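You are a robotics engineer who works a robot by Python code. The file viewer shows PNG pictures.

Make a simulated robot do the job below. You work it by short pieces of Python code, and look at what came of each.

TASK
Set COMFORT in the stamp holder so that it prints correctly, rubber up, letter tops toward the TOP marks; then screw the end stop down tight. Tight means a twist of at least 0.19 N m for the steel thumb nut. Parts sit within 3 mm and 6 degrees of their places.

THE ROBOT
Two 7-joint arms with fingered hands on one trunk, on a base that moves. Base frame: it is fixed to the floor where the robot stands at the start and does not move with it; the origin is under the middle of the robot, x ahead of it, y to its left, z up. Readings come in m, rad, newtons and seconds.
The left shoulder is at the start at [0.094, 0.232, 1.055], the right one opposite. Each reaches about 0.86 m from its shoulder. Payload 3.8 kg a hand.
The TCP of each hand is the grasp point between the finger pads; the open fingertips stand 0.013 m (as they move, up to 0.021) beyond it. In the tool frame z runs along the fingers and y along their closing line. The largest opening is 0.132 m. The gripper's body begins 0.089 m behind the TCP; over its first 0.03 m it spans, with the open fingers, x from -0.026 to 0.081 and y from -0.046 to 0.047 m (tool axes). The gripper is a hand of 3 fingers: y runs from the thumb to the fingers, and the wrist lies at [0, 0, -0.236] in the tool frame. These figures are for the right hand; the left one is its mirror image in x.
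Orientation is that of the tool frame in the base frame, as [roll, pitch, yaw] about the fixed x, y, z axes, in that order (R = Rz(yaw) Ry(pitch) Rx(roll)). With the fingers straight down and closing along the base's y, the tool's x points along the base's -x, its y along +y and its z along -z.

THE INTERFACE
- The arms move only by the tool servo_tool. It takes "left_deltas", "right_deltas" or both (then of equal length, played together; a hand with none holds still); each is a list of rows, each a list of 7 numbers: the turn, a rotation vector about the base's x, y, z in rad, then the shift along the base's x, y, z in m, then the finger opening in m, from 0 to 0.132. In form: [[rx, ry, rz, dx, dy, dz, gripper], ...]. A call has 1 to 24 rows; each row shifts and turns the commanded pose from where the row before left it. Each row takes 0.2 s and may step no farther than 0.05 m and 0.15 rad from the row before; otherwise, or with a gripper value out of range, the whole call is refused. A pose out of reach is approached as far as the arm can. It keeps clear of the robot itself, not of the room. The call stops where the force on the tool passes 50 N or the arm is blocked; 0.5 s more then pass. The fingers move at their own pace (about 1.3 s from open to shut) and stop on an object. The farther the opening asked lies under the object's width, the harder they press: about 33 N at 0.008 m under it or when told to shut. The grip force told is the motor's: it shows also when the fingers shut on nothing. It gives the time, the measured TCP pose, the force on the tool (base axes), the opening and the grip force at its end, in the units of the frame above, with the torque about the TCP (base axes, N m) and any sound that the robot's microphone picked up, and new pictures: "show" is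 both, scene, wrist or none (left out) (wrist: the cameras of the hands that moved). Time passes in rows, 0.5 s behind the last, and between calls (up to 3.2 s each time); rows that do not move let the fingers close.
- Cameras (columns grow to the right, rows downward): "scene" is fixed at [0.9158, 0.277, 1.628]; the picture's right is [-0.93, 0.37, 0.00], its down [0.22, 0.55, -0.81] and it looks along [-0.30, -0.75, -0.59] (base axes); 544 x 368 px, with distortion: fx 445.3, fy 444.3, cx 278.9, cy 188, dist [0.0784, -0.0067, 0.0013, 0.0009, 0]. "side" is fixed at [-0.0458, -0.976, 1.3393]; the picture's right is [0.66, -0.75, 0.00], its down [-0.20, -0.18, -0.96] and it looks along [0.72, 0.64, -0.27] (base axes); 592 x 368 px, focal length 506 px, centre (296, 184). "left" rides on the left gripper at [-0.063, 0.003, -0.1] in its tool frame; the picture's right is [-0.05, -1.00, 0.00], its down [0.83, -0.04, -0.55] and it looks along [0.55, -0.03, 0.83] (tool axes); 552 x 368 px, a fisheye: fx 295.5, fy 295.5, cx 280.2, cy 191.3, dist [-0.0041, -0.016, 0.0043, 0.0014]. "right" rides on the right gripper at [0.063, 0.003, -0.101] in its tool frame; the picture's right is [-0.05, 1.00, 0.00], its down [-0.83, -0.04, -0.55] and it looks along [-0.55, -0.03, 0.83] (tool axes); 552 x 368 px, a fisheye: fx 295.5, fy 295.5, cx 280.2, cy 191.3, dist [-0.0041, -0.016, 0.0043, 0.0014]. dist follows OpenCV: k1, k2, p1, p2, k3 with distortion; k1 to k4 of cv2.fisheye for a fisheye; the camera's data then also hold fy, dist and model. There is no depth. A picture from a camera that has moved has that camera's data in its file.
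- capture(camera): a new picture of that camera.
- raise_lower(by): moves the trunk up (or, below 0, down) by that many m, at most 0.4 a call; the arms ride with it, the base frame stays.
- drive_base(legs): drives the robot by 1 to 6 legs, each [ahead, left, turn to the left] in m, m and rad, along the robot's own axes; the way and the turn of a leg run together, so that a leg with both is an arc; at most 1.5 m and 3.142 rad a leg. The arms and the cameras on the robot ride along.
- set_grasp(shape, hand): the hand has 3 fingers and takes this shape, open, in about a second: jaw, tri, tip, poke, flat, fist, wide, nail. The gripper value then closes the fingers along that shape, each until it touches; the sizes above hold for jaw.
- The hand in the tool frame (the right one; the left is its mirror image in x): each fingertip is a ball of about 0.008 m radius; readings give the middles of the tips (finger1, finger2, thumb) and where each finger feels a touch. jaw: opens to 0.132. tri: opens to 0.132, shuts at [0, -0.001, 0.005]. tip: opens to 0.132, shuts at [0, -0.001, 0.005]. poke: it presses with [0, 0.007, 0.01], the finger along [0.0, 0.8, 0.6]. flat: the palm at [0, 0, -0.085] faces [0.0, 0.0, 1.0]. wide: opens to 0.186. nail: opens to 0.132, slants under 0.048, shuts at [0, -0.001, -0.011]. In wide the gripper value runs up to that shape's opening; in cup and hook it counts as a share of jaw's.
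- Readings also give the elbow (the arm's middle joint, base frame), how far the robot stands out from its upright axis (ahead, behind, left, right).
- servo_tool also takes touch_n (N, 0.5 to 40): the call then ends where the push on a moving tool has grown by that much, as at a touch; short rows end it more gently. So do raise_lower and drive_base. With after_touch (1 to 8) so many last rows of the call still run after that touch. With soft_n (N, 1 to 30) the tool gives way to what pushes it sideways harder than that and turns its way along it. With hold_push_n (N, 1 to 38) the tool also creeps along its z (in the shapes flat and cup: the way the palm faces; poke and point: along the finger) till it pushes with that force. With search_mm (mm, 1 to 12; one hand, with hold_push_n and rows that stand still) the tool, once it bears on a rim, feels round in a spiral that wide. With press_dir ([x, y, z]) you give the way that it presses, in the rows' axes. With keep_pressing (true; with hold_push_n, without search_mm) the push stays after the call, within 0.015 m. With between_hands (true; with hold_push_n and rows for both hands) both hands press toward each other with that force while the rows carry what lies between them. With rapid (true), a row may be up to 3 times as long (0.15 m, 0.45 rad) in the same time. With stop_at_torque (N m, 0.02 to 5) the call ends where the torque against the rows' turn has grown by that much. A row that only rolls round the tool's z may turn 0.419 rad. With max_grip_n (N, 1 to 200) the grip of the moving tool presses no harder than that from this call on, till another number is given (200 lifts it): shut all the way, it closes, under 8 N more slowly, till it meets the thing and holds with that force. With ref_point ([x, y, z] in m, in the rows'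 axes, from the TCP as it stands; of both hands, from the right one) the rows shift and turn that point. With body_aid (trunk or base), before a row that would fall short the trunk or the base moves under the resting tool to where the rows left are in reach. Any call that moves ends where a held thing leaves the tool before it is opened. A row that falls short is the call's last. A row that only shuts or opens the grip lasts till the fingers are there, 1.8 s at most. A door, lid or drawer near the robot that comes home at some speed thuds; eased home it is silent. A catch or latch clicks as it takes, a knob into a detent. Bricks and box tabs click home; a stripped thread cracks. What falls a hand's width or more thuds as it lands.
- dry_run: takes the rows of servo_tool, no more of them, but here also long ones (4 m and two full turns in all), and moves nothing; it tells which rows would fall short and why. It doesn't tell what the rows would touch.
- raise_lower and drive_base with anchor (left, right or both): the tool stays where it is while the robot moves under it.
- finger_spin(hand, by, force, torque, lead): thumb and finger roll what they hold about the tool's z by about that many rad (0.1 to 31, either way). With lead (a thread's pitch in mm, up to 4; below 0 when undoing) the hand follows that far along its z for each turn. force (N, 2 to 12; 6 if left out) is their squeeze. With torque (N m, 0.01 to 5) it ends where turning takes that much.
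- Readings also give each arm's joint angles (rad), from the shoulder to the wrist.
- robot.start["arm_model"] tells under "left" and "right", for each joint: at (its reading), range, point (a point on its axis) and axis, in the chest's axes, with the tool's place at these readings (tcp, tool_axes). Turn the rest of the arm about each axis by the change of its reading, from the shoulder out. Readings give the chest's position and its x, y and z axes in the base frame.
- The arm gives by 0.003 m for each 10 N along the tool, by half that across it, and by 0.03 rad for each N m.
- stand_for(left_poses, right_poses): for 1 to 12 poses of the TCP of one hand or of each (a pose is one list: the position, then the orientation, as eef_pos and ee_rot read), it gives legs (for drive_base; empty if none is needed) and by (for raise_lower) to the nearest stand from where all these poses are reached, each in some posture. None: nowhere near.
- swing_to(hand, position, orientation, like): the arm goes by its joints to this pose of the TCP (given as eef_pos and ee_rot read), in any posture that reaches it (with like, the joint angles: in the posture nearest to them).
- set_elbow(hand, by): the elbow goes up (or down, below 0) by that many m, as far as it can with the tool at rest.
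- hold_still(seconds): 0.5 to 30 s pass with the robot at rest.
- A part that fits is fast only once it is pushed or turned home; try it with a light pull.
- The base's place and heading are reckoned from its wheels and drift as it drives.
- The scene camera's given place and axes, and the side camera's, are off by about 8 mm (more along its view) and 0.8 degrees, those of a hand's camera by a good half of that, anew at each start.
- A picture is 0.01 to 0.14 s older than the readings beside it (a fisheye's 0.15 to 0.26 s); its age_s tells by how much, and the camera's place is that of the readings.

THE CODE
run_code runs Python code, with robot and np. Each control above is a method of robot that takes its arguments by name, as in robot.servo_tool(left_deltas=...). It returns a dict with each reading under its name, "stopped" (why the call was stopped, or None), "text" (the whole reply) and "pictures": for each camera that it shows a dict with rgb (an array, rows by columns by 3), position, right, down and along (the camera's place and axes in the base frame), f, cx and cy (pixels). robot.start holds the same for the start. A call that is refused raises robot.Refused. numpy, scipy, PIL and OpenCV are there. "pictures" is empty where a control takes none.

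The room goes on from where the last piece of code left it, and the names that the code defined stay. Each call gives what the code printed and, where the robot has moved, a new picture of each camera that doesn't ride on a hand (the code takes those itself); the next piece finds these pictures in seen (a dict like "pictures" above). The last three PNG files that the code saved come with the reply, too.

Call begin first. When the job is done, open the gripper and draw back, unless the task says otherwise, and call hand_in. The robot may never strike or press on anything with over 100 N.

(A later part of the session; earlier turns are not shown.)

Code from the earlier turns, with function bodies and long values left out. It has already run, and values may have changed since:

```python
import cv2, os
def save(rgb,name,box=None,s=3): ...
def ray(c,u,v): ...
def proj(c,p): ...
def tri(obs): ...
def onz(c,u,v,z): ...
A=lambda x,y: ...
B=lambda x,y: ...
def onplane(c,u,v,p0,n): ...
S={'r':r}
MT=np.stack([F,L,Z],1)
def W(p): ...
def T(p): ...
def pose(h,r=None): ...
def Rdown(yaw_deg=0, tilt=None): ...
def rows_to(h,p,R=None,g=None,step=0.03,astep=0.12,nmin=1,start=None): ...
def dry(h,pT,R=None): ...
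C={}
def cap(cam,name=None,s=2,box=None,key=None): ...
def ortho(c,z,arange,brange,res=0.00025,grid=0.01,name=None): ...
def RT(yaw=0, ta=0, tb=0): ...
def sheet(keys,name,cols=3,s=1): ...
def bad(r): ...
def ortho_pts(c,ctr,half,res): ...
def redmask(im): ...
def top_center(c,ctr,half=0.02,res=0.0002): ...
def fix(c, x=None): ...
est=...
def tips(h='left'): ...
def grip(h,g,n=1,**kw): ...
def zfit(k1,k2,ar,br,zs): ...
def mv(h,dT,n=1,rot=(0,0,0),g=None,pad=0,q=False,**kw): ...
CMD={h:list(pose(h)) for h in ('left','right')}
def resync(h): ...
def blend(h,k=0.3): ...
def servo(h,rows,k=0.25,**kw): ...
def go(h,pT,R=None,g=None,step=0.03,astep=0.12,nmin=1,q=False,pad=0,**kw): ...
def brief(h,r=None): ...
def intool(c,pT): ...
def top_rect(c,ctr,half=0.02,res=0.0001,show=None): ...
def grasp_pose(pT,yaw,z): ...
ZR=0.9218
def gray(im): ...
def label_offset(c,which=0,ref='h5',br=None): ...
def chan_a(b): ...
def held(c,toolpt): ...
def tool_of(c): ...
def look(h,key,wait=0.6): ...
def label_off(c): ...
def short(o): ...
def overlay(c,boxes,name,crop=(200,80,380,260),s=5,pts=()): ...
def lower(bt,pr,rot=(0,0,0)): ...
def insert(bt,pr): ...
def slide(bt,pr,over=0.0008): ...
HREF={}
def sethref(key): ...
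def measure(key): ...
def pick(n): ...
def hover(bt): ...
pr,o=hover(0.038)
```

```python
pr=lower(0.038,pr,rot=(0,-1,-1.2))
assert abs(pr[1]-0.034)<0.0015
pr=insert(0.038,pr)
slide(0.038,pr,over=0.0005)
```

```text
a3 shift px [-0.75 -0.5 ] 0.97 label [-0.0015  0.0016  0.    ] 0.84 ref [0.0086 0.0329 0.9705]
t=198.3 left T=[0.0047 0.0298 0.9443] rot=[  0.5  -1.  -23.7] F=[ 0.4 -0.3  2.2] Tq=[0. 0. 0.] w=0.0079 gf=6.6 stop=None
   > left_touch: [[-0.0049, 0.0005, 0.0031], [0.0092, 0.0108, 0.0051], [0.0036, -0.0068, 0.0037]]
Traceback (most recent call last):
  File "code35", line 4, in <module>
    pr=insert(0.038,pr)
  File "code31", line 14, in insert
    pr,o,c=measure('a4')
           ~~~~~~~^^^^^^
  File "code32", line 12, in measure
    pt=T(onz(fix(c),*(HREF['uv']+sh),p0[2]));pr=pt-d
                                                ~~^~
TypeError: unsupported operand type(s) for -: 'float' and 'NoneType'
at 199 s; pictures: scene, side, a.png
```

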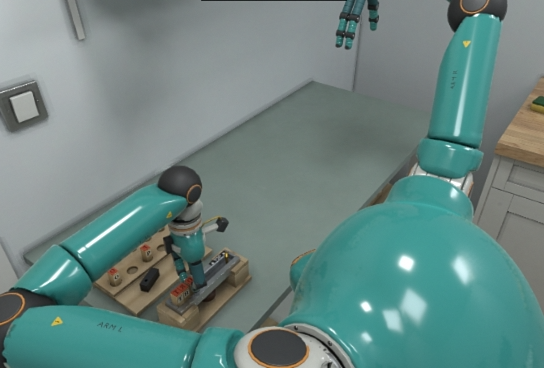

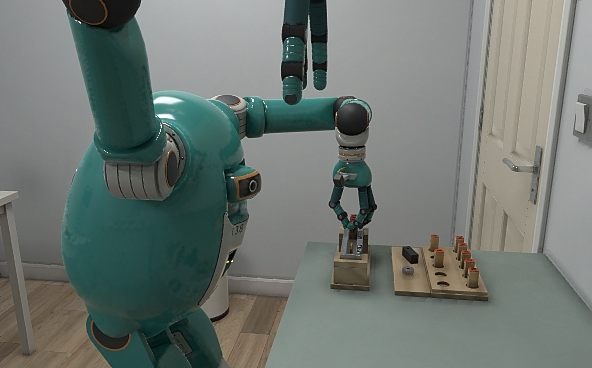

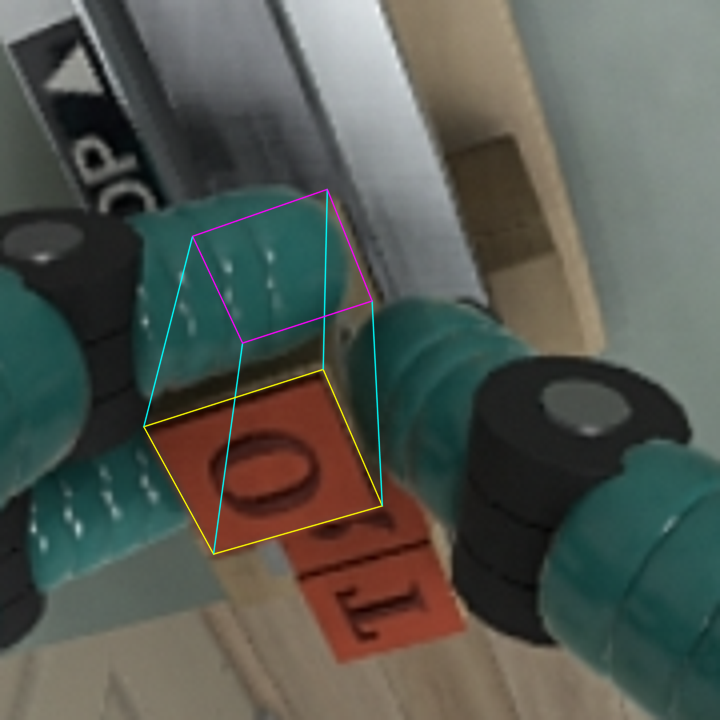

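```python
def label_off(c):
    best=[]
    res=0.0001;m=0.003;ar=(0.0205,0.0315)
    for sh in (np.array([0,0.]),np.array([-0.0007,-0.0836])):
        for br in [(-0.007,0.018),(0.008,0.033),(0.022,0.047),(-0.008,0.007),(0.033,0.048)]:
            t=gray(ortho(fix(C['h5']),ZR,ar,br,res,0))
            im=ortho(fix(c),ZR,(ar[0]-m+sh[0],ar[1]+m+sh[0]),(br[0]-m+sh[1],br[1]+m+sh[1]),res,0)
            if (im.sum(2)==0).mean()>0.02: continue
            s=cv2.matchTemplate(gray(im),t,cv2.TM_CCOEFF_NORMED);_,mx,_,(x,y)=cv2.minMaxLoc(s)
            best.append((mx,m-y*res,m-x*res))
    best=np.array(best);good=best[best[:,0]>max(0.8,best[:,0].max()-0.05)]
    if len(good)==0:
        print('NO LABEL');return np.zeros(3),round(best[:,0].max(),2)
    return np.array([good[:,1].mean(),good[:,2].mean(),0]),round(good[:,0].mean(),2)
pr,o,c=measure('a4')
ortho(fix(c),0.95,(-0.01,0.03),(-0.05,0.09),0.000125,name='a.png')
assert pr[2]<0.9525 and 0.031<pr[1]<0.036
slide(0.038,pr,over=0.0005)
```

```text
a4 shift px [0.  0.5] 0.98 label [-0.0007  0.0022  0.    ] 0.86 ref [0.0094 0.0337 0.9494]
t=201.7 left T=[0.0049 0.0332 0.9443] rot=[  0.5  -1.  -23.8] F=[ 0.2 -0.4  2.3] Tq=[ 0.005  0.008 -0.03 ] w=0.008 gf=7.1 stop=None
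   > left_touch: [[-0.0055, -0.0001, 0.0046], [0.0091, 0.0106, 0.0048], [0.0026, -0.0079, 0.0039]]
a5 shift px [0.5  2.75] 0.91 label [-0.0012  0.0003  0.    ] 0.88 ref [0.0097 0.0385 0.9483]
label [0.     0.0006 0.    ] 0.92
at 206 s; pictures: scene, side, a.png, b.png, c.png
```

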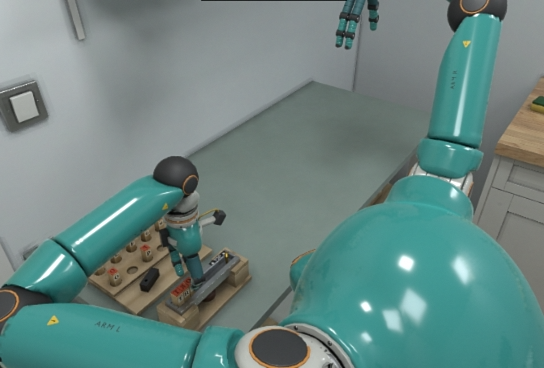

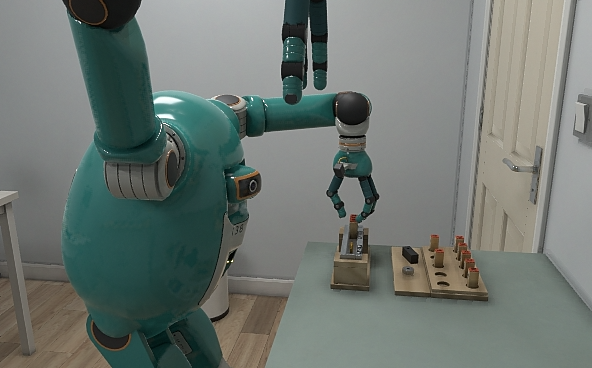

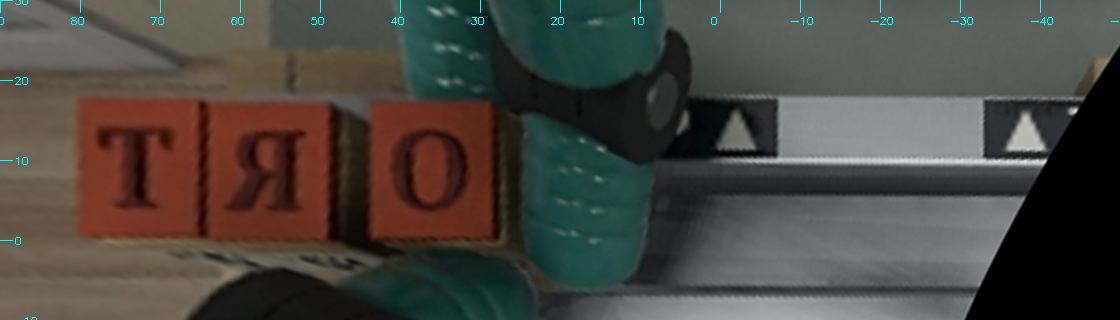

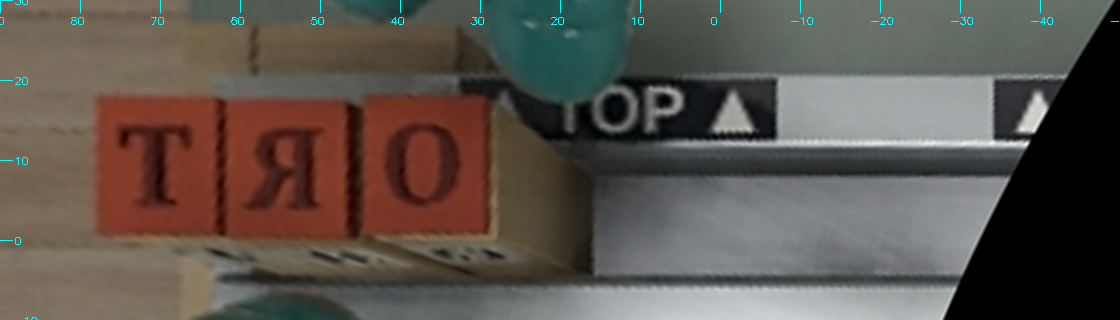

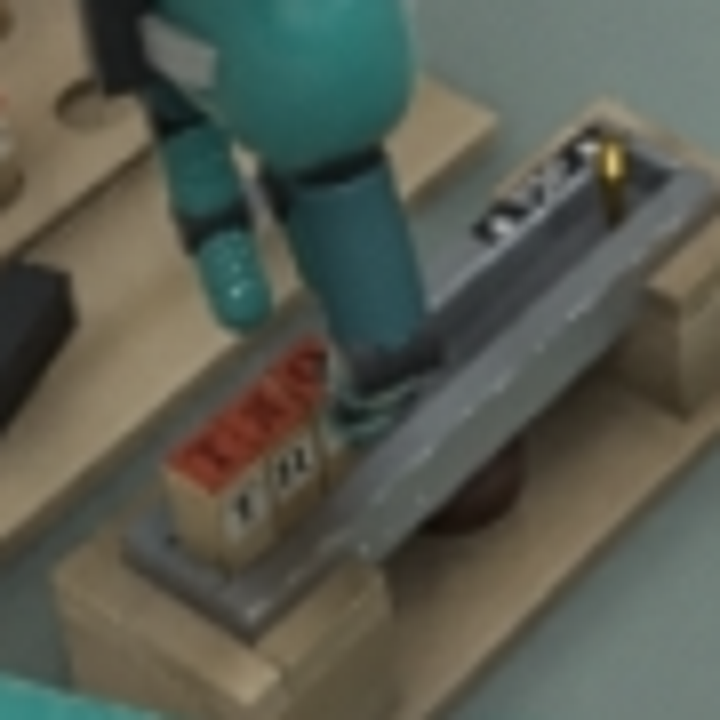

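```python
def slide(bt,pr,over=0.0008):
    mv('left',(0,0,0.0022),n=1,q=True)
    mv('left',(0,bt-pr[1]+over,0),n=8,touch_n=2.5)
    pr,o,c=measure('a5')
    ortho(fix(c),0.95,(-0.01,0.03),(-0.05,0.09),0.000125,name='a.png')
    mv('left',(0,0,-0.0022),n=4,touch_n=1.5,q=True)
    grip('left',0.03)
    mv('left',(0,0,0.024),n=4,q=True)
    c=look('left','a6');d,q=label_off(c)
    ortho(fix(c),0.95,(-0.01,0.03),(-0.05,0.09),0.000125,name='b.png')
    print('label',d,q)
    save(cap('scene')['rgb'],'c.png',(150,235,240,325),8)
for n in ('F','M','C'):
    p,R=grasp_pose(est[n],-0.3,0.9);dry('left',p,R)
    p,R=grasp_pose(est[n],-0.3,1.0);dry('left',p,R)
```

```text
every row is in reach
left fingertips at the last pose, as now bent (base frame): [[0.941, -0.613, 0.895], [0.965, -0.609, 0.895], [0.944, -0.565, 0.896]]
every row is in reach
left fingertips at the last pose, as now bent (base frame): [[0.941, -0.613, 0.995], [0.965, -0.609, 0.995], [0.944, -0.565, 0.996]]
left hand would fall short: row 6 (row 6: the arm is stretched; short by 0.029 m and 0.0 rad; no clear posture reaches the last pose from here; it does with the base 0.1 m ahead and 0.0 to the left; it does with the tool turned by [-0.524, -0.087, 0.0] rad about the base axes; with body_aid the robot looks for a place from which the rows are in reach)
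left fingertips at the last pose, as now bent (base frame): [[0.867, -0.66, 0.895], [0.89, -0.655, 0.895], [0.87, -0.611, 0.896]]
left hand would fall short: row 6 (row 6: the arm is stretched; short by 0.033 m and 0.0 rad; no clear posture reaches the last pose from here; it does with the base 0.1 m ahead and 0.0 to the left; it does with the tool turned by [-0.524, -0.087, 0.0] rad about the base axes; with body_aid the robot looks for a place from which the rows are in reach)
left fingertips at the last pose, as now bent (base frame): [[0.867, -0.66, 0.995], [0.89, -0.655, 0.995], [0.87, -0.611, 0.996]]
every row is in reach
left fingertips at the last pose, as now bent (base frame): [[1.015, -0.566, 0.895], [1.039, -0.562, 0.895], [1.018, -0.518, 0.896]]
every row is in reach
left fingertips at the last pose, as now bent (base frame): [[1.015, -0.566, 0.995], [1.039, -0.562, 0.995], [1.018, -0.518, 0.996]]
at 206 s; pictures: scene, side
```

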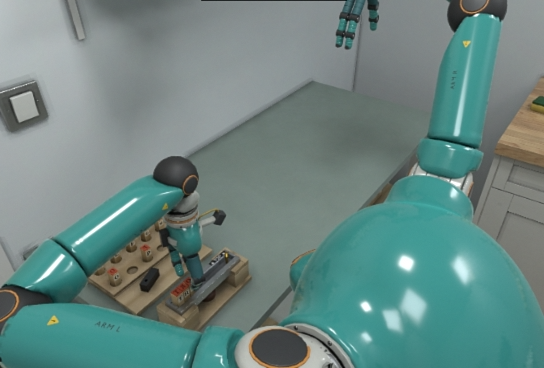

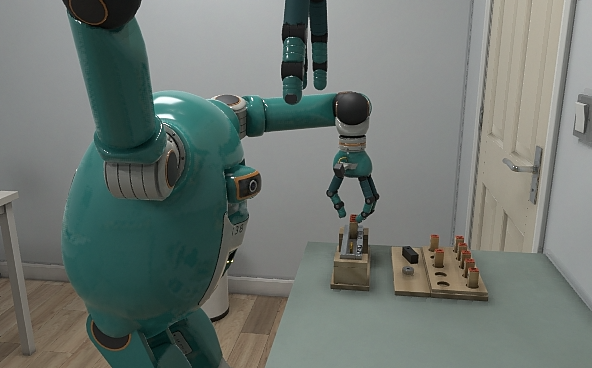

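```python
go('left',[0.0,0.03,1.03],Rdown(0),g=0.08)
r=robot.drive_base(legs=[[0.03,-0.07,0]]);S['r']=r;resync('left');resync('right');brief('left');print(r['robot x, y, heading'])
go('left',[0.008,-0.03,1.0],Rdown(0));c=look('left','r0');print(label_off(c))
ortho(fix(c),ZR,(-0.02,0.04),(-0.105,0.095),0.000167,name='a.png');
for n in ('M','C'):
    p,R=grasp_pose(est[n],-0.3,0.9);dry('left',p,R)
    p,R=grasp_pose(est[n],-0.3,1.0);dry('left',p,R)
```

```text
t=207.7 left T=[-0.0017  0.0313  1.0302] rot=[0.1 0.3 0.2] F=[0.4 0.2 0.2] Tq=[0.047 0.018 0.02 ] w=0.078 gf=0.1 stop=None
t=209.6 left T=[ 0.0284 -0.0384  1.0296] rot=[-0.1  0.1  0. ] F=[ 0.8 -0.  -0.1] Tq=[-0.019 -0.048 -0.03 ] w=0.078 gf=0.1 stop=None
[0.5515, -0.1253, -0.999]
t=210.3 left T=[ 0.008  -0.0306  1.0021] rot=[-0.1  0.1  0. ] F=[-0.4  1.1 -0.4] Tq=[-0.014 -0.003  0.01 ] w=0.078 gf=0.1 stop=None
(array([-0.0009, -0.0003,  0.    ]), np.float64(0.95))
every row is in reach
left fingertips at the last pose, as now bent (base frame): [[0.871, -0.686, 0.894], [0.895, -0.682, 0.894], [0.865, -0.588, 0.894]]
every row is in reach
left fingertips at the last pose, as now bent (base frame): [[0.871, -0.686, 0.993], [0.895, -0.682, 0.993], [0.865, -0.588, 0.994]]
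every row is in reach
left fingertips at the last pose, as now bent (base frame): [[1.019, -0.592, 0.894], [1.043, -0.588, 0.894], [1.014, -0.495, 0.894]]
every row is in reach
left fingertips at the last pose, as now bent (base frame): [[1.019, -0.592, 0.993], [1.043, -0.588, 0.993], [1.014, -0.495, 0.994]]
at 211 s; pictures: scene, side, a.png
```

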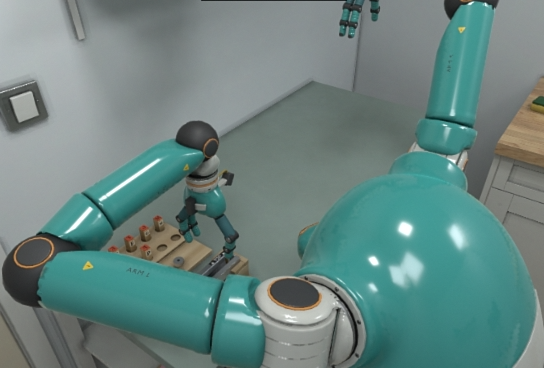

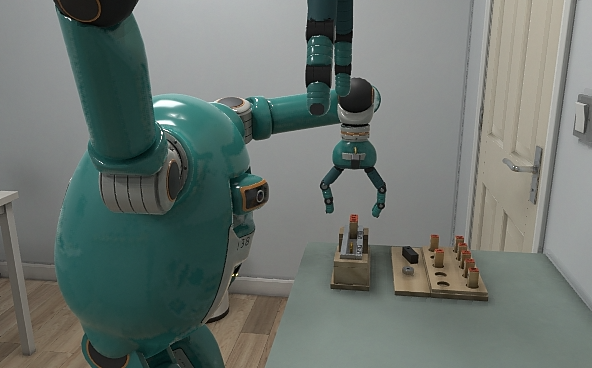

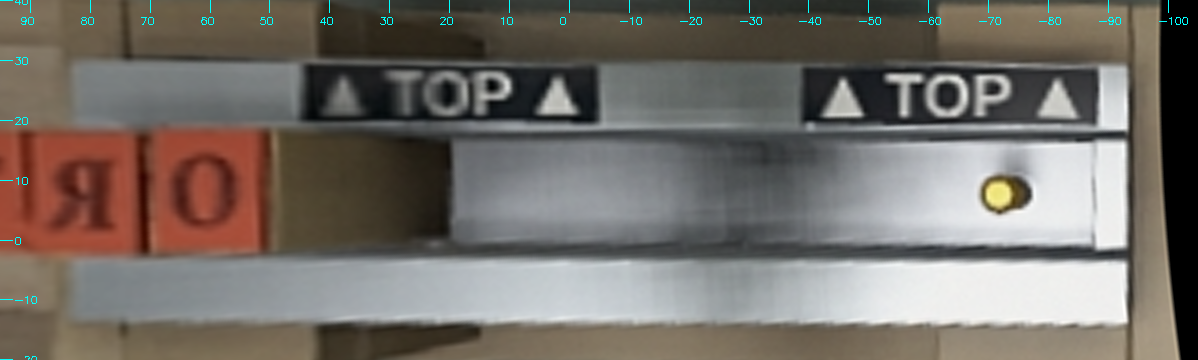

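```python
pick('F');pr,o=hover(0.021)
```

```text
hover p=[ 0.2517 -0.0082  0.9045] size=17.44,15.92 yaw=-0.47 tool=[0.0066 0.0003 0.0208]
step [-0.0008  0.0015 -0.0253]
before p=[ 0.2516 -0.0083  0.9046] size=17.5,16.4 yaw=-0.0 tool=[ 0.0064  0.0011 -0.0045]
t=219.9 left T=[ 0.2496 -0.0145  0.9002] rot=[ -0.1  -0.1 -22.2] Fm=[0.2 0.1 0.5] Tq=[-0.017  0.011 -0.02 ] w=0.0062 gf=6.7 stop=None
   > left_touch: [-, [0.009, 0.011, 0.0056], [0.0043, -0.0061, 0.0042]]
gripped p=[ 0.2532 -0.0089  0.9049] size=17.9,16.1 yaw=0.0 tool=[ 0.0063  0.0028 -0.0045]
over holder p=[0.0049 0.0215 1.0064] size=22.16,22.53 yaw=0.76 tool=[ 0.0082 -0.0017 -0.0045] label [-0.0007 -0.0001  0.    ] 0.96 ref [0.0056 0.0216 1.0064]
at 225 s; pictures: scene, side, a.png, b.png, c.png
```

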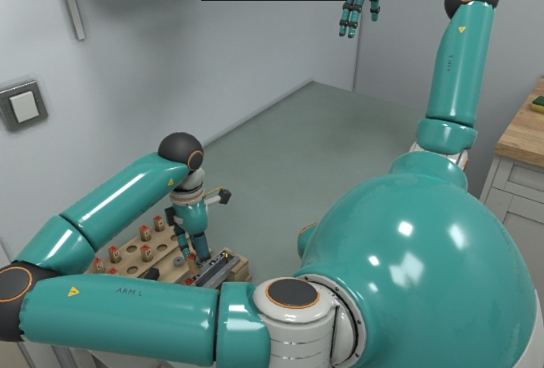

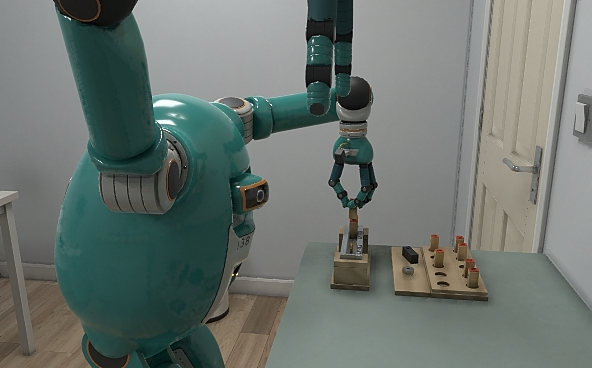

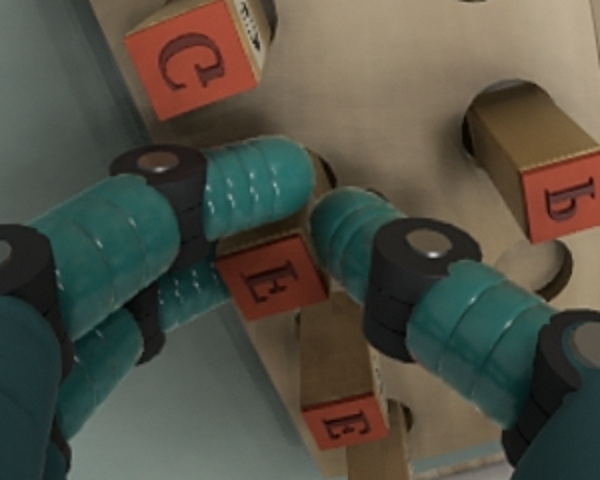

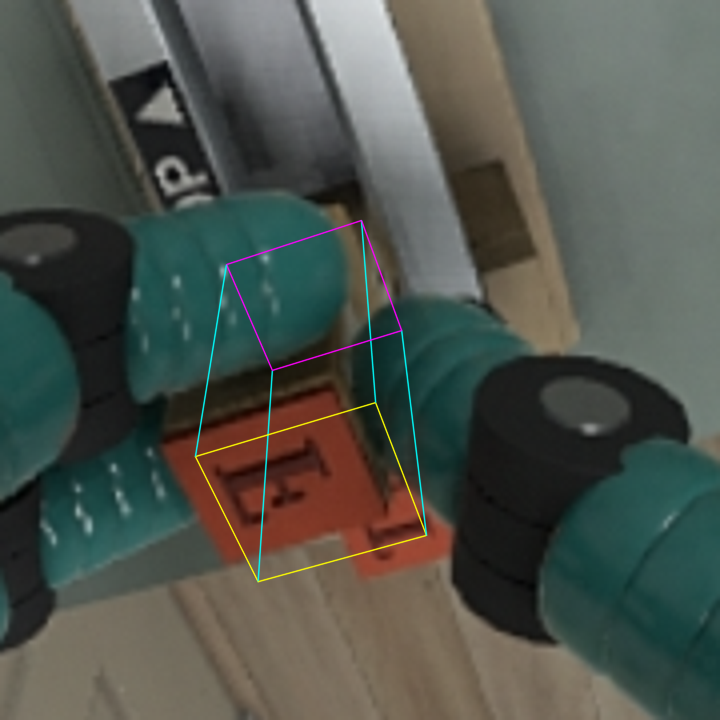

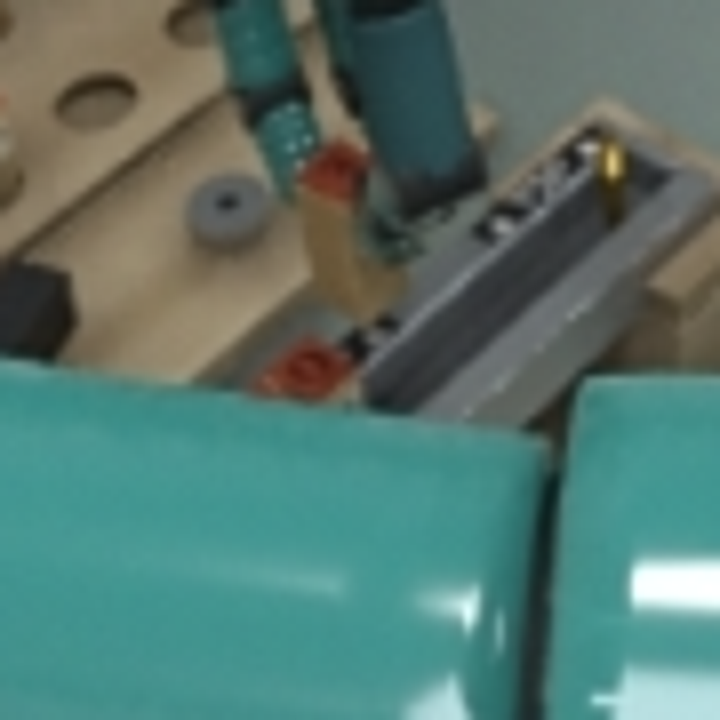

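```python
def hover(bt):
    p,R=grasp_pose([0.065,bt-0.004],-0.5,1.0)
    r=go('left',p,R,step=0.025,q=True);assert not bad(r)
    c=look('left','a2');o=held(c,[0.0055,0.001,-0.0045]);print('in hand',short(o));sethref('a2')
    assert 15<o['db']<17.5 and 16.5<o['da']<18.6
    overlay(c,[(o['p'],0.0175,0.016,0.042,o['yaw'])],'b.png',s=4)
    r=mv('left',(chan_a(bt)-0.001-o['p'][0],bt-0.004-o['p'][1],0),n=3,q=True)
    pr,o2,c=measure('a2b')
    save(cap('side')['rgb'],'c.png',(320,175,390,255),8)
    return pr,o
pr,o=hover(0.021)
```

```text
in hand p=[0.0659 0.017  1.0057] size=17.36,16.05 yaw=1.13 tool=[ 0.0062  0.0018 -0.0045]
a2b shift px [0. 0.] 0.99 label [ 0.0002 -0.0001  0.    ] 0.97 ref [0.0083 0.0176 1.0068]
at 228 s; pictures: scene, side, b.png, c.png
```

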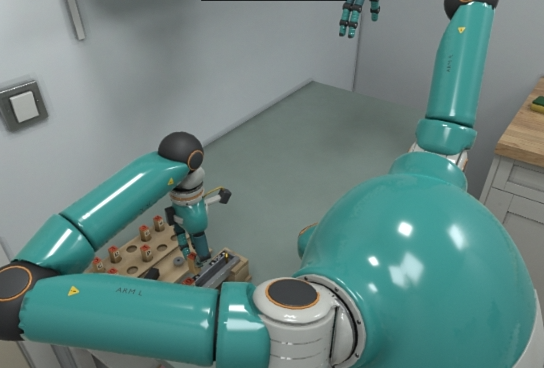

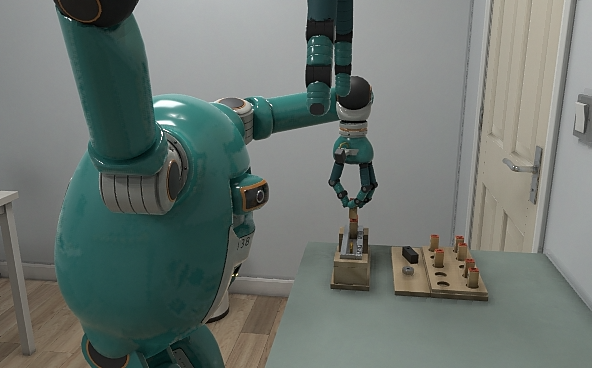

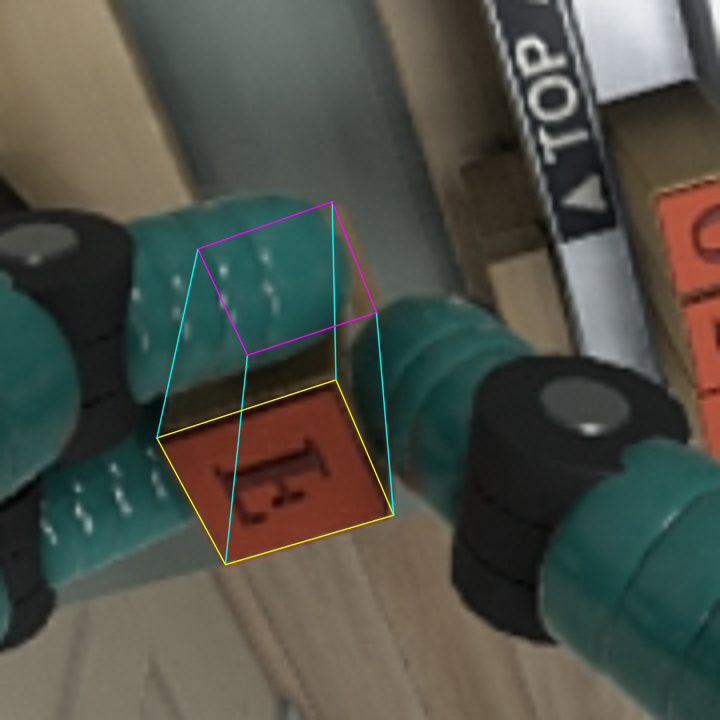

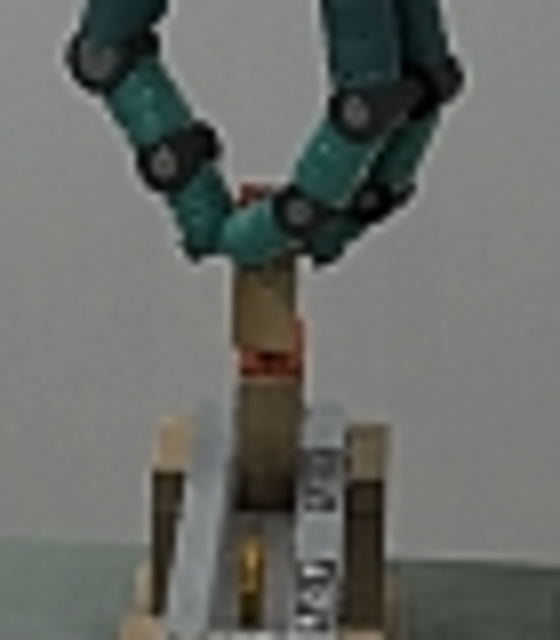

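```python
pr=lower(0.0205,pr,rot=(0,-1.2,-1.0))
assert abs(pr[1]-0.0165)<0.0015
pr=insert(0.022,pr)
slide(0.022,pr,over=0.0005)
```

```text
a3 shift px [0. 0.] 0.99 label [-0.001  0.     0.   ] 0.95 ref [0.0085 0.0164 0.9702]
t=235.6 left T=[0.0065 0.01   0.9458] rot=[  0.2  -1.3 -23.7] F=[-0.1 -0.4  1.5] Tq=[0.005 0.008 0.03 ] w=0.0077 gf=7.3 stop=stopped in row 16 (left hand): the force on the tool changed by as much as was asked; the commanded pose now lies on the row's line, as far along as the tool got
   > left_touch: [-, [0.0089, 0.0099, 0.0055], [0.0033, -0.0073, 0.0038]]
   > stopped in row 16 (left hand): the force on the tool changed by as much as was asked; the commanded pose now lies on the row's line, as far along as the tool got
t=235.6 left T=[0.0065 0.01   0.9458] rot=[  0.2  -1.3 -23.7] F=[-0.1 -0.4  1.5] Tq=[0.005 0.008 0.03 ] w=0.0077 gf=7.3 stop=stopped in row 16 (left hand): the force on the tool changed by as much as was asked; the commanded pose now lies on the row's line, as far along as the tool got
   > left_touch: [-, [0.0089, 0.0099, 0.0055], [0.0033, -0.0073, 0.0038]]
   > stopped in row 16 (left hand): the force on the tool changed by as much as was asked; the commanded pose now lies on the row's line, as far along as the tool got
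a4 shift px [-0.75  1.  ] 0.96 label [ 0.0003 -0.0008  0.    ] 0.95 ref [0.0095 0.016  0.9517]
t=238.7 left T=[0.0069 0.0162 0.9488] rot=[  0.2  -1.3 -23.7] F=[-1.2  0.1  0.2] Tq=[ 0.002  0.058 -0.04 ] w=0.0077 gf=7.1 stop=None
   > left_touch: [-, [0.009, 0.01, 0.0051], [0.0026, -0.0073, 0.0041]]
a5 shift px [-0.75  1.75] 0.94 label [-0.0003 -0.0013  0.    ] 0.96 ref [0.0106 0.0228 0.9523]
label [0.001  0.0007 0.    ] 0.95
at 243 s; pictures: scene, side, a.png, b.png, c.png
```

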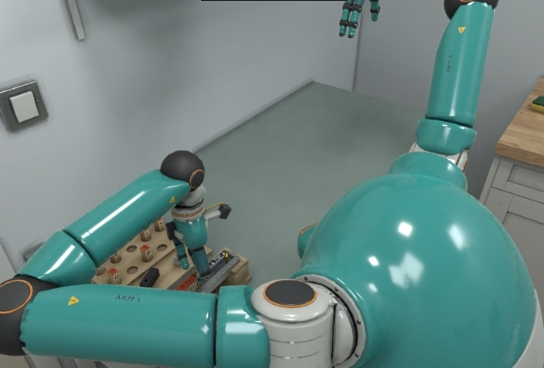

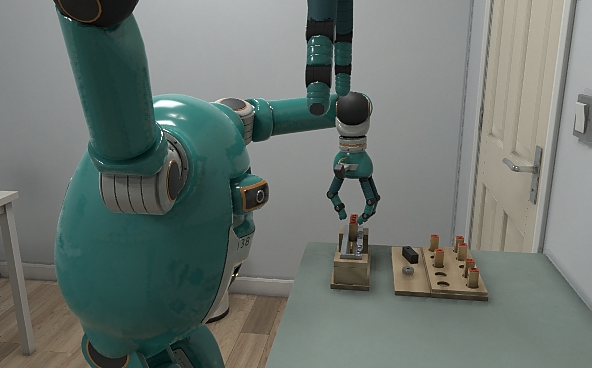

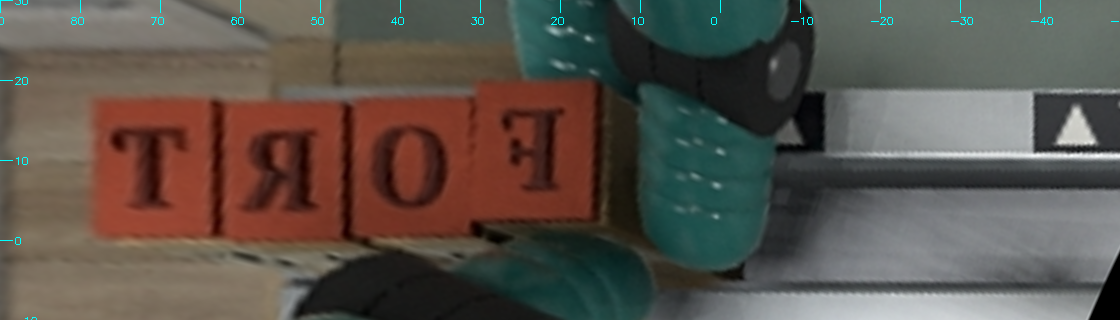

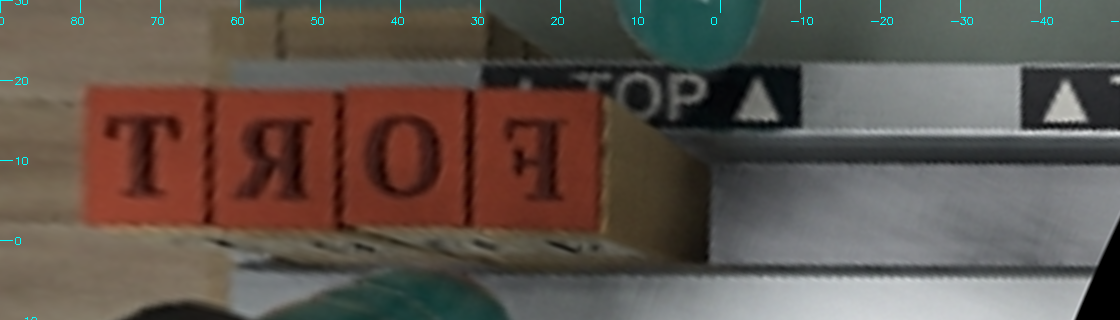

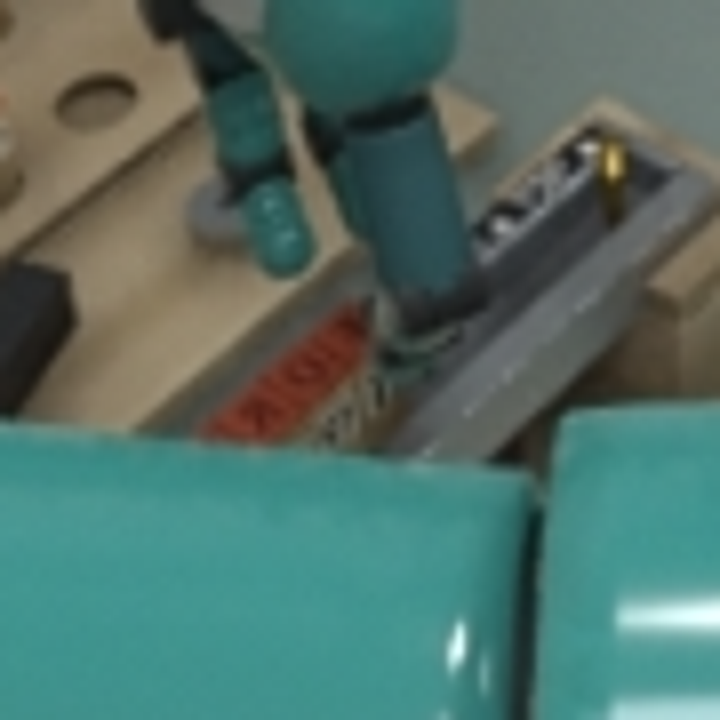

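```python
pick('M');pr,o=hover(0.0056)
```

```text
hover p=[ 0.2518 -0.0972  0.9045] size=17.26,15.93 yaw=-0.56 tool=[0.0047 0.002  0.0199]
step [ 0.     -0.0008 -0.0244]
before p=[ 0.2505 -0.0954  0.9046] size=17.6,16.6 yaw=0.0 tool=[ 0.0054  0.0011 -0.0045]
t=252.8 left T=[ 0.2483 -0.1003  0.8999] rot=[  0.3   0.2 -22.1] Fm=[-0.2 -0.2 -0.1] Tq=[-0.039  0.013 -0.02 ] w=0.0086 gf=7.0 stop=None
   > left_touch: [[-0.0048, 0.0, 0.003], [0.0094, 0.0119, 0.0058], [0.0031, -0.0054, 0.0037]]
gripped p=[ 0.254  -0.0957  0.9047] size=17.8,16.9 yaw=0.0 tool=[ 0.0064  0.0044 -0.0045]
in hand p=[0.0662 0.0001 1.0049] size=17.48,16.27 yaw=0.78 tool=[ 0.0055  0.0034 -0.0045]
a2b shift px [0.5 0. ] 0.99 label [-0.0002 -0.0017  0.    ] 0.95 ref [0.0077 0.0029 1.0048]
at 259 s; pictures: scene, side, a.png, b.png, c.png
```

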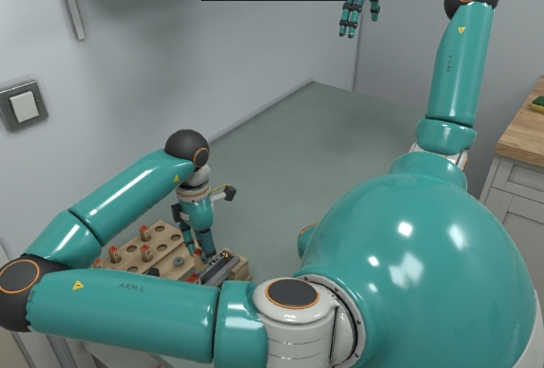

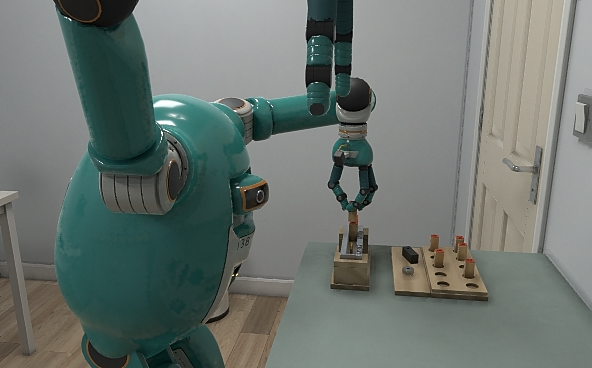

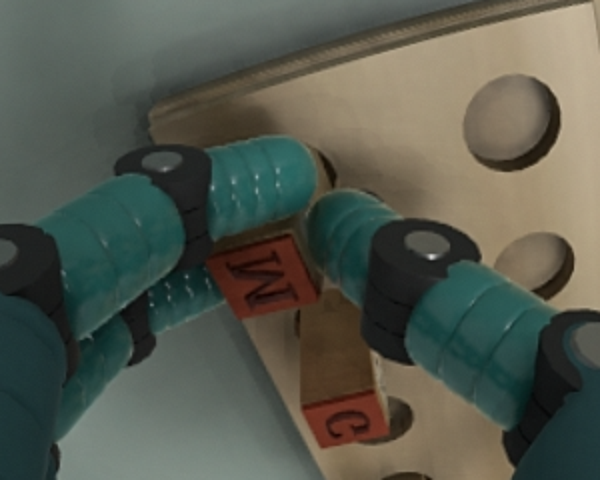

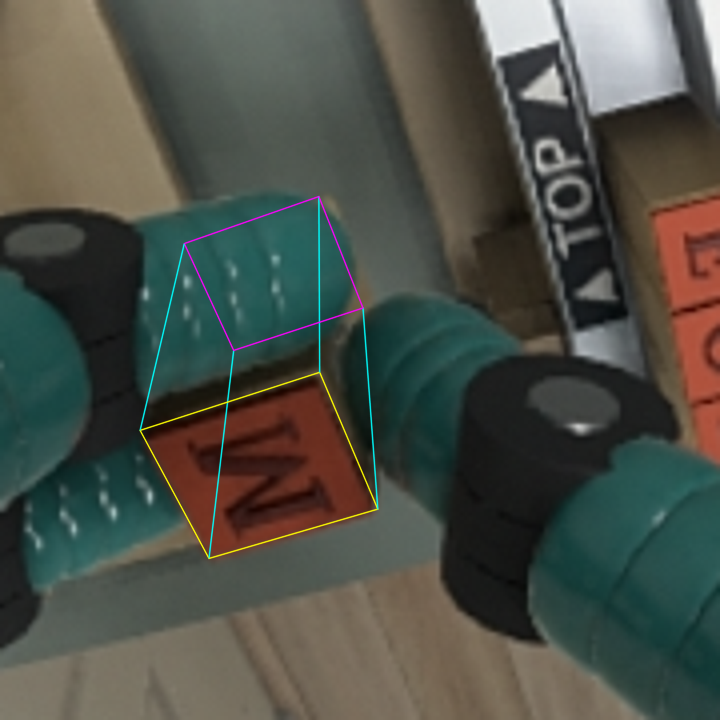

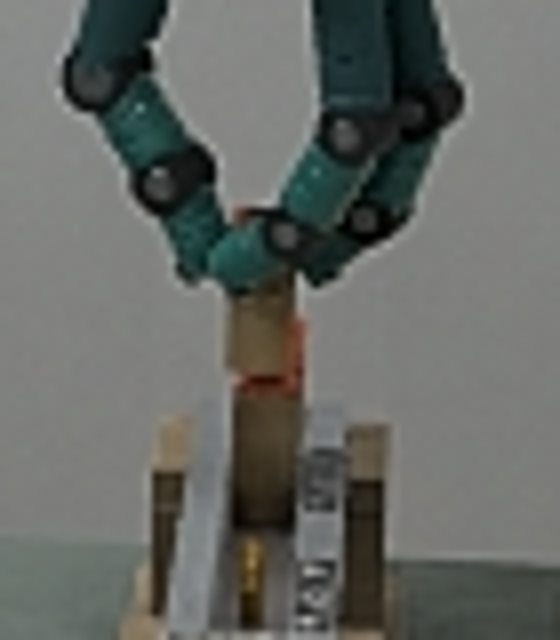

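```python
def insert(bt,pr):
    mv('left',(chan_a(bt)-pr[0],0,-0.002),n=1,q=True)
    r=mv('left',(0,0,-0.020),n=16,touch_n=2.5,q=True)
    if not bad(r): brief('left')
    pr,o,c=measure('a4')
    overlay(c,[(o['p'],0.0175,0.016,0.042,0)],'a.png',s=4)
    assert pr[2]<0.9530
    return pr
pr=lower(0.0056,pr,rot=(0,-1.9,-0.8))
assert abs(pr[1]-0.0016)<0.0015
pr=insert(0.0058,pr)
slide(0.0058,pr,over=0.0007)
```

```text
a3 shift px [0.5 0. ] 0.99 label [ 0.0011 -0.0004  0.    ] 0.94 ref [0.0086 0.0018 0.9716]
t=266.4 left T=[ 0.0047 -0.0029  0.9459] rot=[  0.2  -2.  -23.4] F=[-0.7  0.3  0.7] Tq=[ 0.014  0.003 -0.02 ] w=0.0078 gf=5.3 stop=None
   > left_touch: [[-0.0056, -0.0007, 0.0023], [0.0087, 0.0096, 0.0046], [0.0041, -0.0068, 0.0041]]
a4 shift px [1.   0.75] 0.97 label [ 0.0005 -0.0001  0.    ] 0.95 ref [0.0088 0.0021 0.9512]
t=269.3 left T=[0.0065 0.0019 0.9469] rot=[  0.2  -2.  -23.4] F=[-0.9  0.7 -0.6] Tq=[-0.048  0.019 -0.03 ] w=0.007 gf=5.7 stop=None
   > left_touch: [[-0.0049, -0.0015, 0.004], [0.0089, 0.011, 0.0043], [0.003, -0.0066, 0.0053]]
a5 shift px [0.   1.25] 0.95 label [ 0.001  -0.0002  0.    ] 0.94 ref [0.0097 0.0063 0.9528]
t=271.6 left T=[0.0053 0.0008 0.9448] rot=[  0.2  -2.  -23.4] F=[-0.1 -1.3  1. ] Tq=[ 0.003 -0.014  0.02 ] w=0.0074 gf=6.8 stop=stopped in row 4 (left hand): the force on the tool changed by as much as was asked; the commanded pose now lies on the row's line, as far along as the tool got
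   > left_touch: [[-0.0051, -0.0012, 0.0032], [0.0092, 0.0092, 0.0052], [0.0028, -0.0063, 0.0033]]
   > stopped in row 4 (left hand): the force on the tool changed by as much as was asked; the commanded pose now lies on the row's line, as far along as the tool got
label [-0.0006 -0.0016  0.    ] 0.95
at 275 s; pictures: scene, side, a.png, b.png, c.png
```

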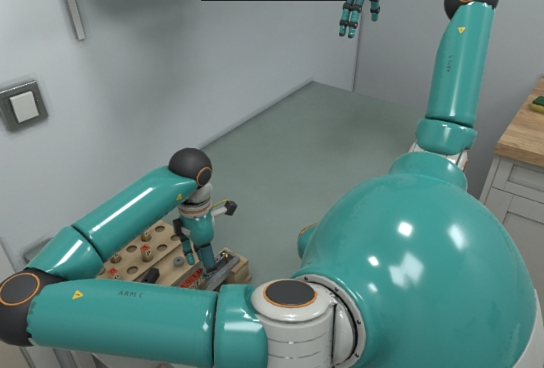

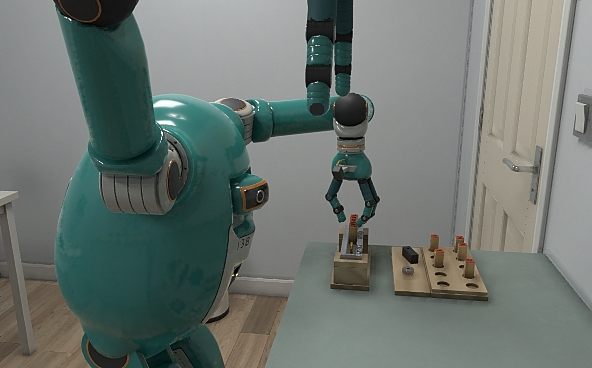

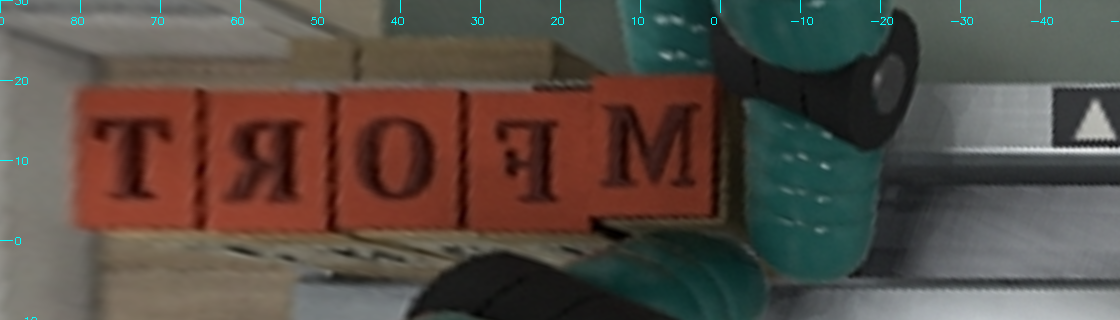

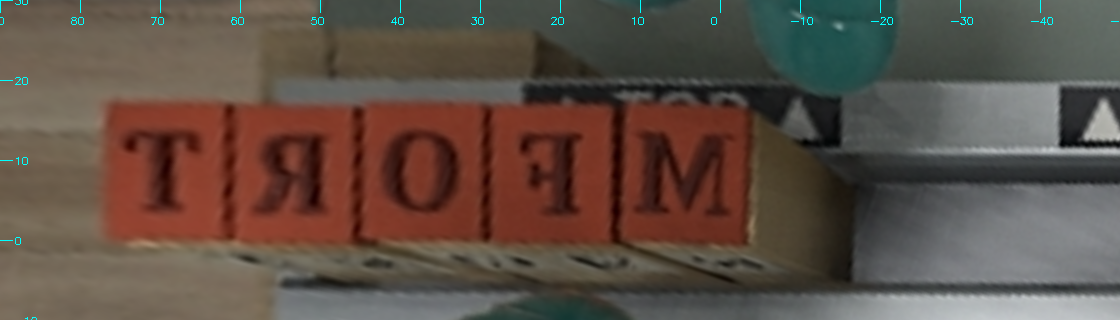

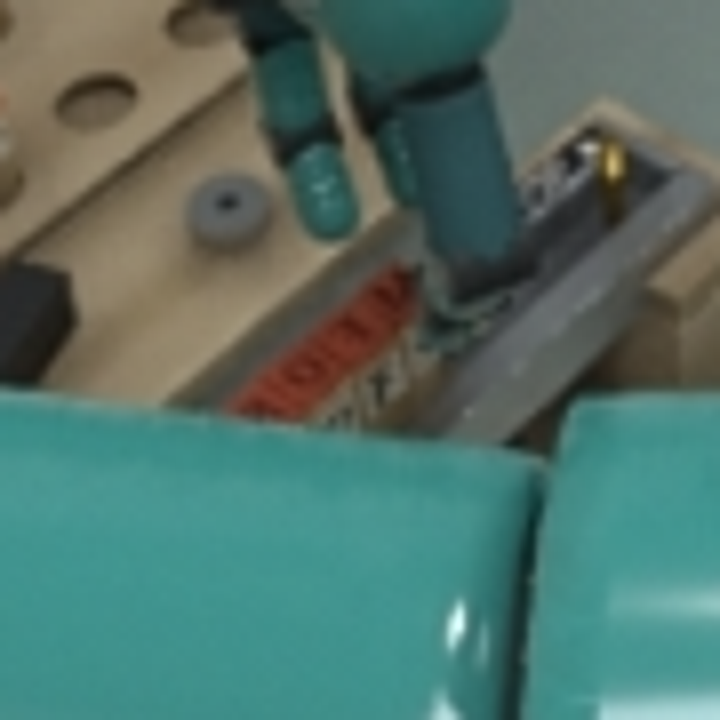

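```python
pick('O1');pr,o=hover(-0.0105)
```

```text
hover p=[0.1982 0.08   0.9045] size=17.38,15.94 yaw=-0.51 tool=[0.0069 0.0027 0.0203]
step [ 0.0015  0.0009 -0.0248]
before p=[0.1974 0.0816 0.9036] size=17.63,16.12 yaw=-0.45 tool=[ 0.0058  0.0018 -0.0045]
t=283.5 left T=[0.1936 0.0748 0.8987] rot=[  0.   -0.2 -22.3] Fm=[ 0.1  0.3 -0.1] Tq=[ 0.031 -0.008  0.03 ] w=0.0079 gf=6.3 stop=None
   > left_touch: [[-0.0057, 0.0015, 0.0032], [0.0095, 0.0118, 0.0051], [0.0037, -0.0048, 0.0036]]
gripped p=[0.2002 0.081  0.9037] size=17.8,16.3 yaw=0.0 tool=[ 0.0064  0.0046 -0.0045]
in hand p=[ 0.0697 -0.0151  1.0042] size=17.47,16.5 yaw=2.17 tool=[ 0.0061  0.0038 -0.0045]
a2b shift px [0. 0.] 0.99 label [ 0.0005 -0.0005  0.    ] 0.96 ref [ 0.0061 -0.0138  1.0044]
at 290 s; pictures: scene, side, a.png, b.png, c.png
```

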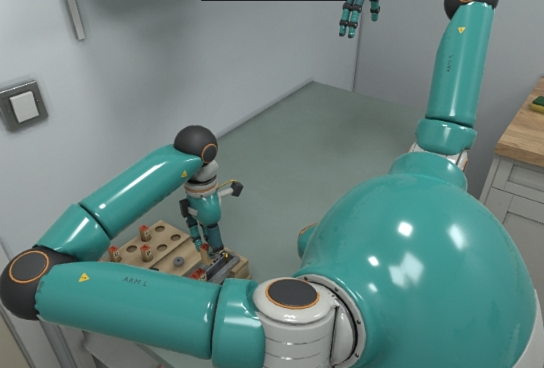

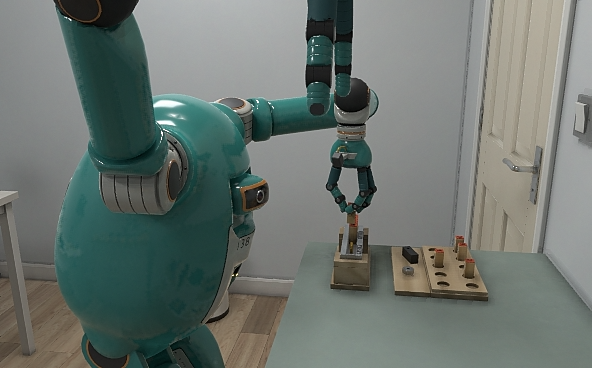

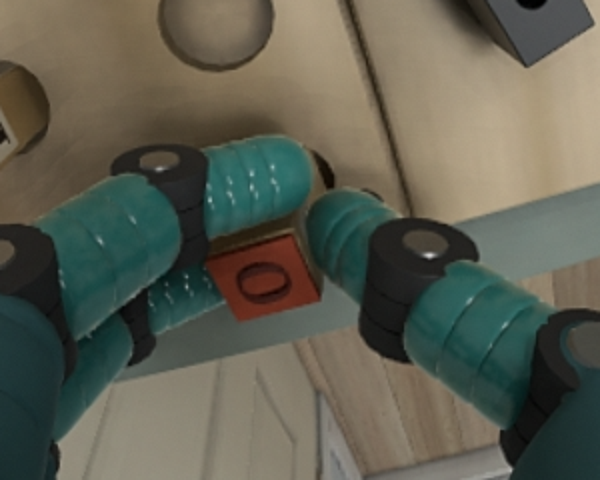

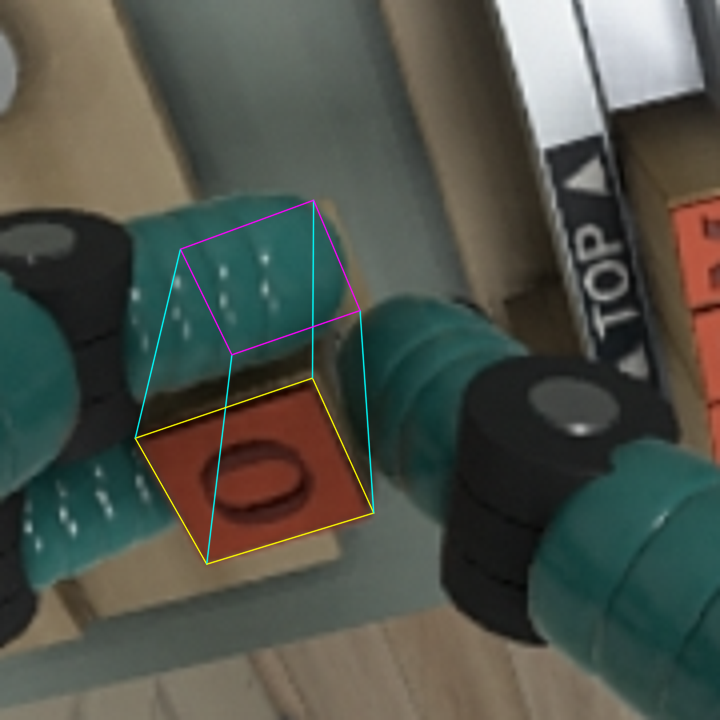

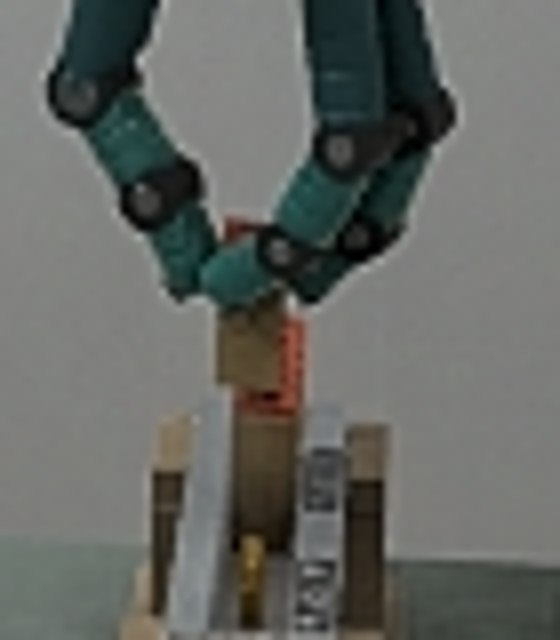

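```python
pr=lower(-0.0105,pr,rot=(0,-2.6,-2.0))
assert abs(pr[1]+0.0145)<0.0015
pr=insert(-0.0103,pr)
slide(-0.0103,pr,over=0.0007)
```

```text
a3 shift px [0. 0.] 0.99 label [ 0.0017 -0.001   0.    ] 0.95 ref [ 0.0086 -0.0153  0.9716]
t=296.6 left T=[ 0.0047 -0.0194  0.9445] rot=[  0.6  -2.5 -24.3] F=[-0.3 -0.4  0.4] Tq=[-0.025  0.016  0.02 ] w=0.0077 gf=7.0 stop=None
   > left_touch: [[-0.0054, 0.0002, 0.0031], [0.009, 0.0101, 0.0048], [0.0033, -0.0064, 0.004]]
a4 shift px [2.   0.25] 0.97 label [ 0.0001 -0.0005  0.    ] 0.96 ref [ 0.0082 -0.0141  0.9496]
t=299.5 left T=[ 0.0021 -0.0155  0.9461] rot=[  0.5  -2.5 -24.3] F=[ 0.6  0.6 -0.1] Tq=[ 0.005  0.008 -0.01 ] w=0.0077 gf=7.1 stop=None
   > left_touch: [[-0.005, -0.0006, 0.0036], [0.0094, 0.0098, 0.0047], [0.0025, -0.0058, 0.0035]]
a5 shift px [2.25 0.25] 0.97 label [ 0.001  -0.0005  0.    ] 0.96 ref [ 0.0081 -0.0105  0.9511]
label [-0.0004 -0.0005  0.    ] 0.95
at 305 s; pictures: scene, side, a.png, b.png, c.png
```

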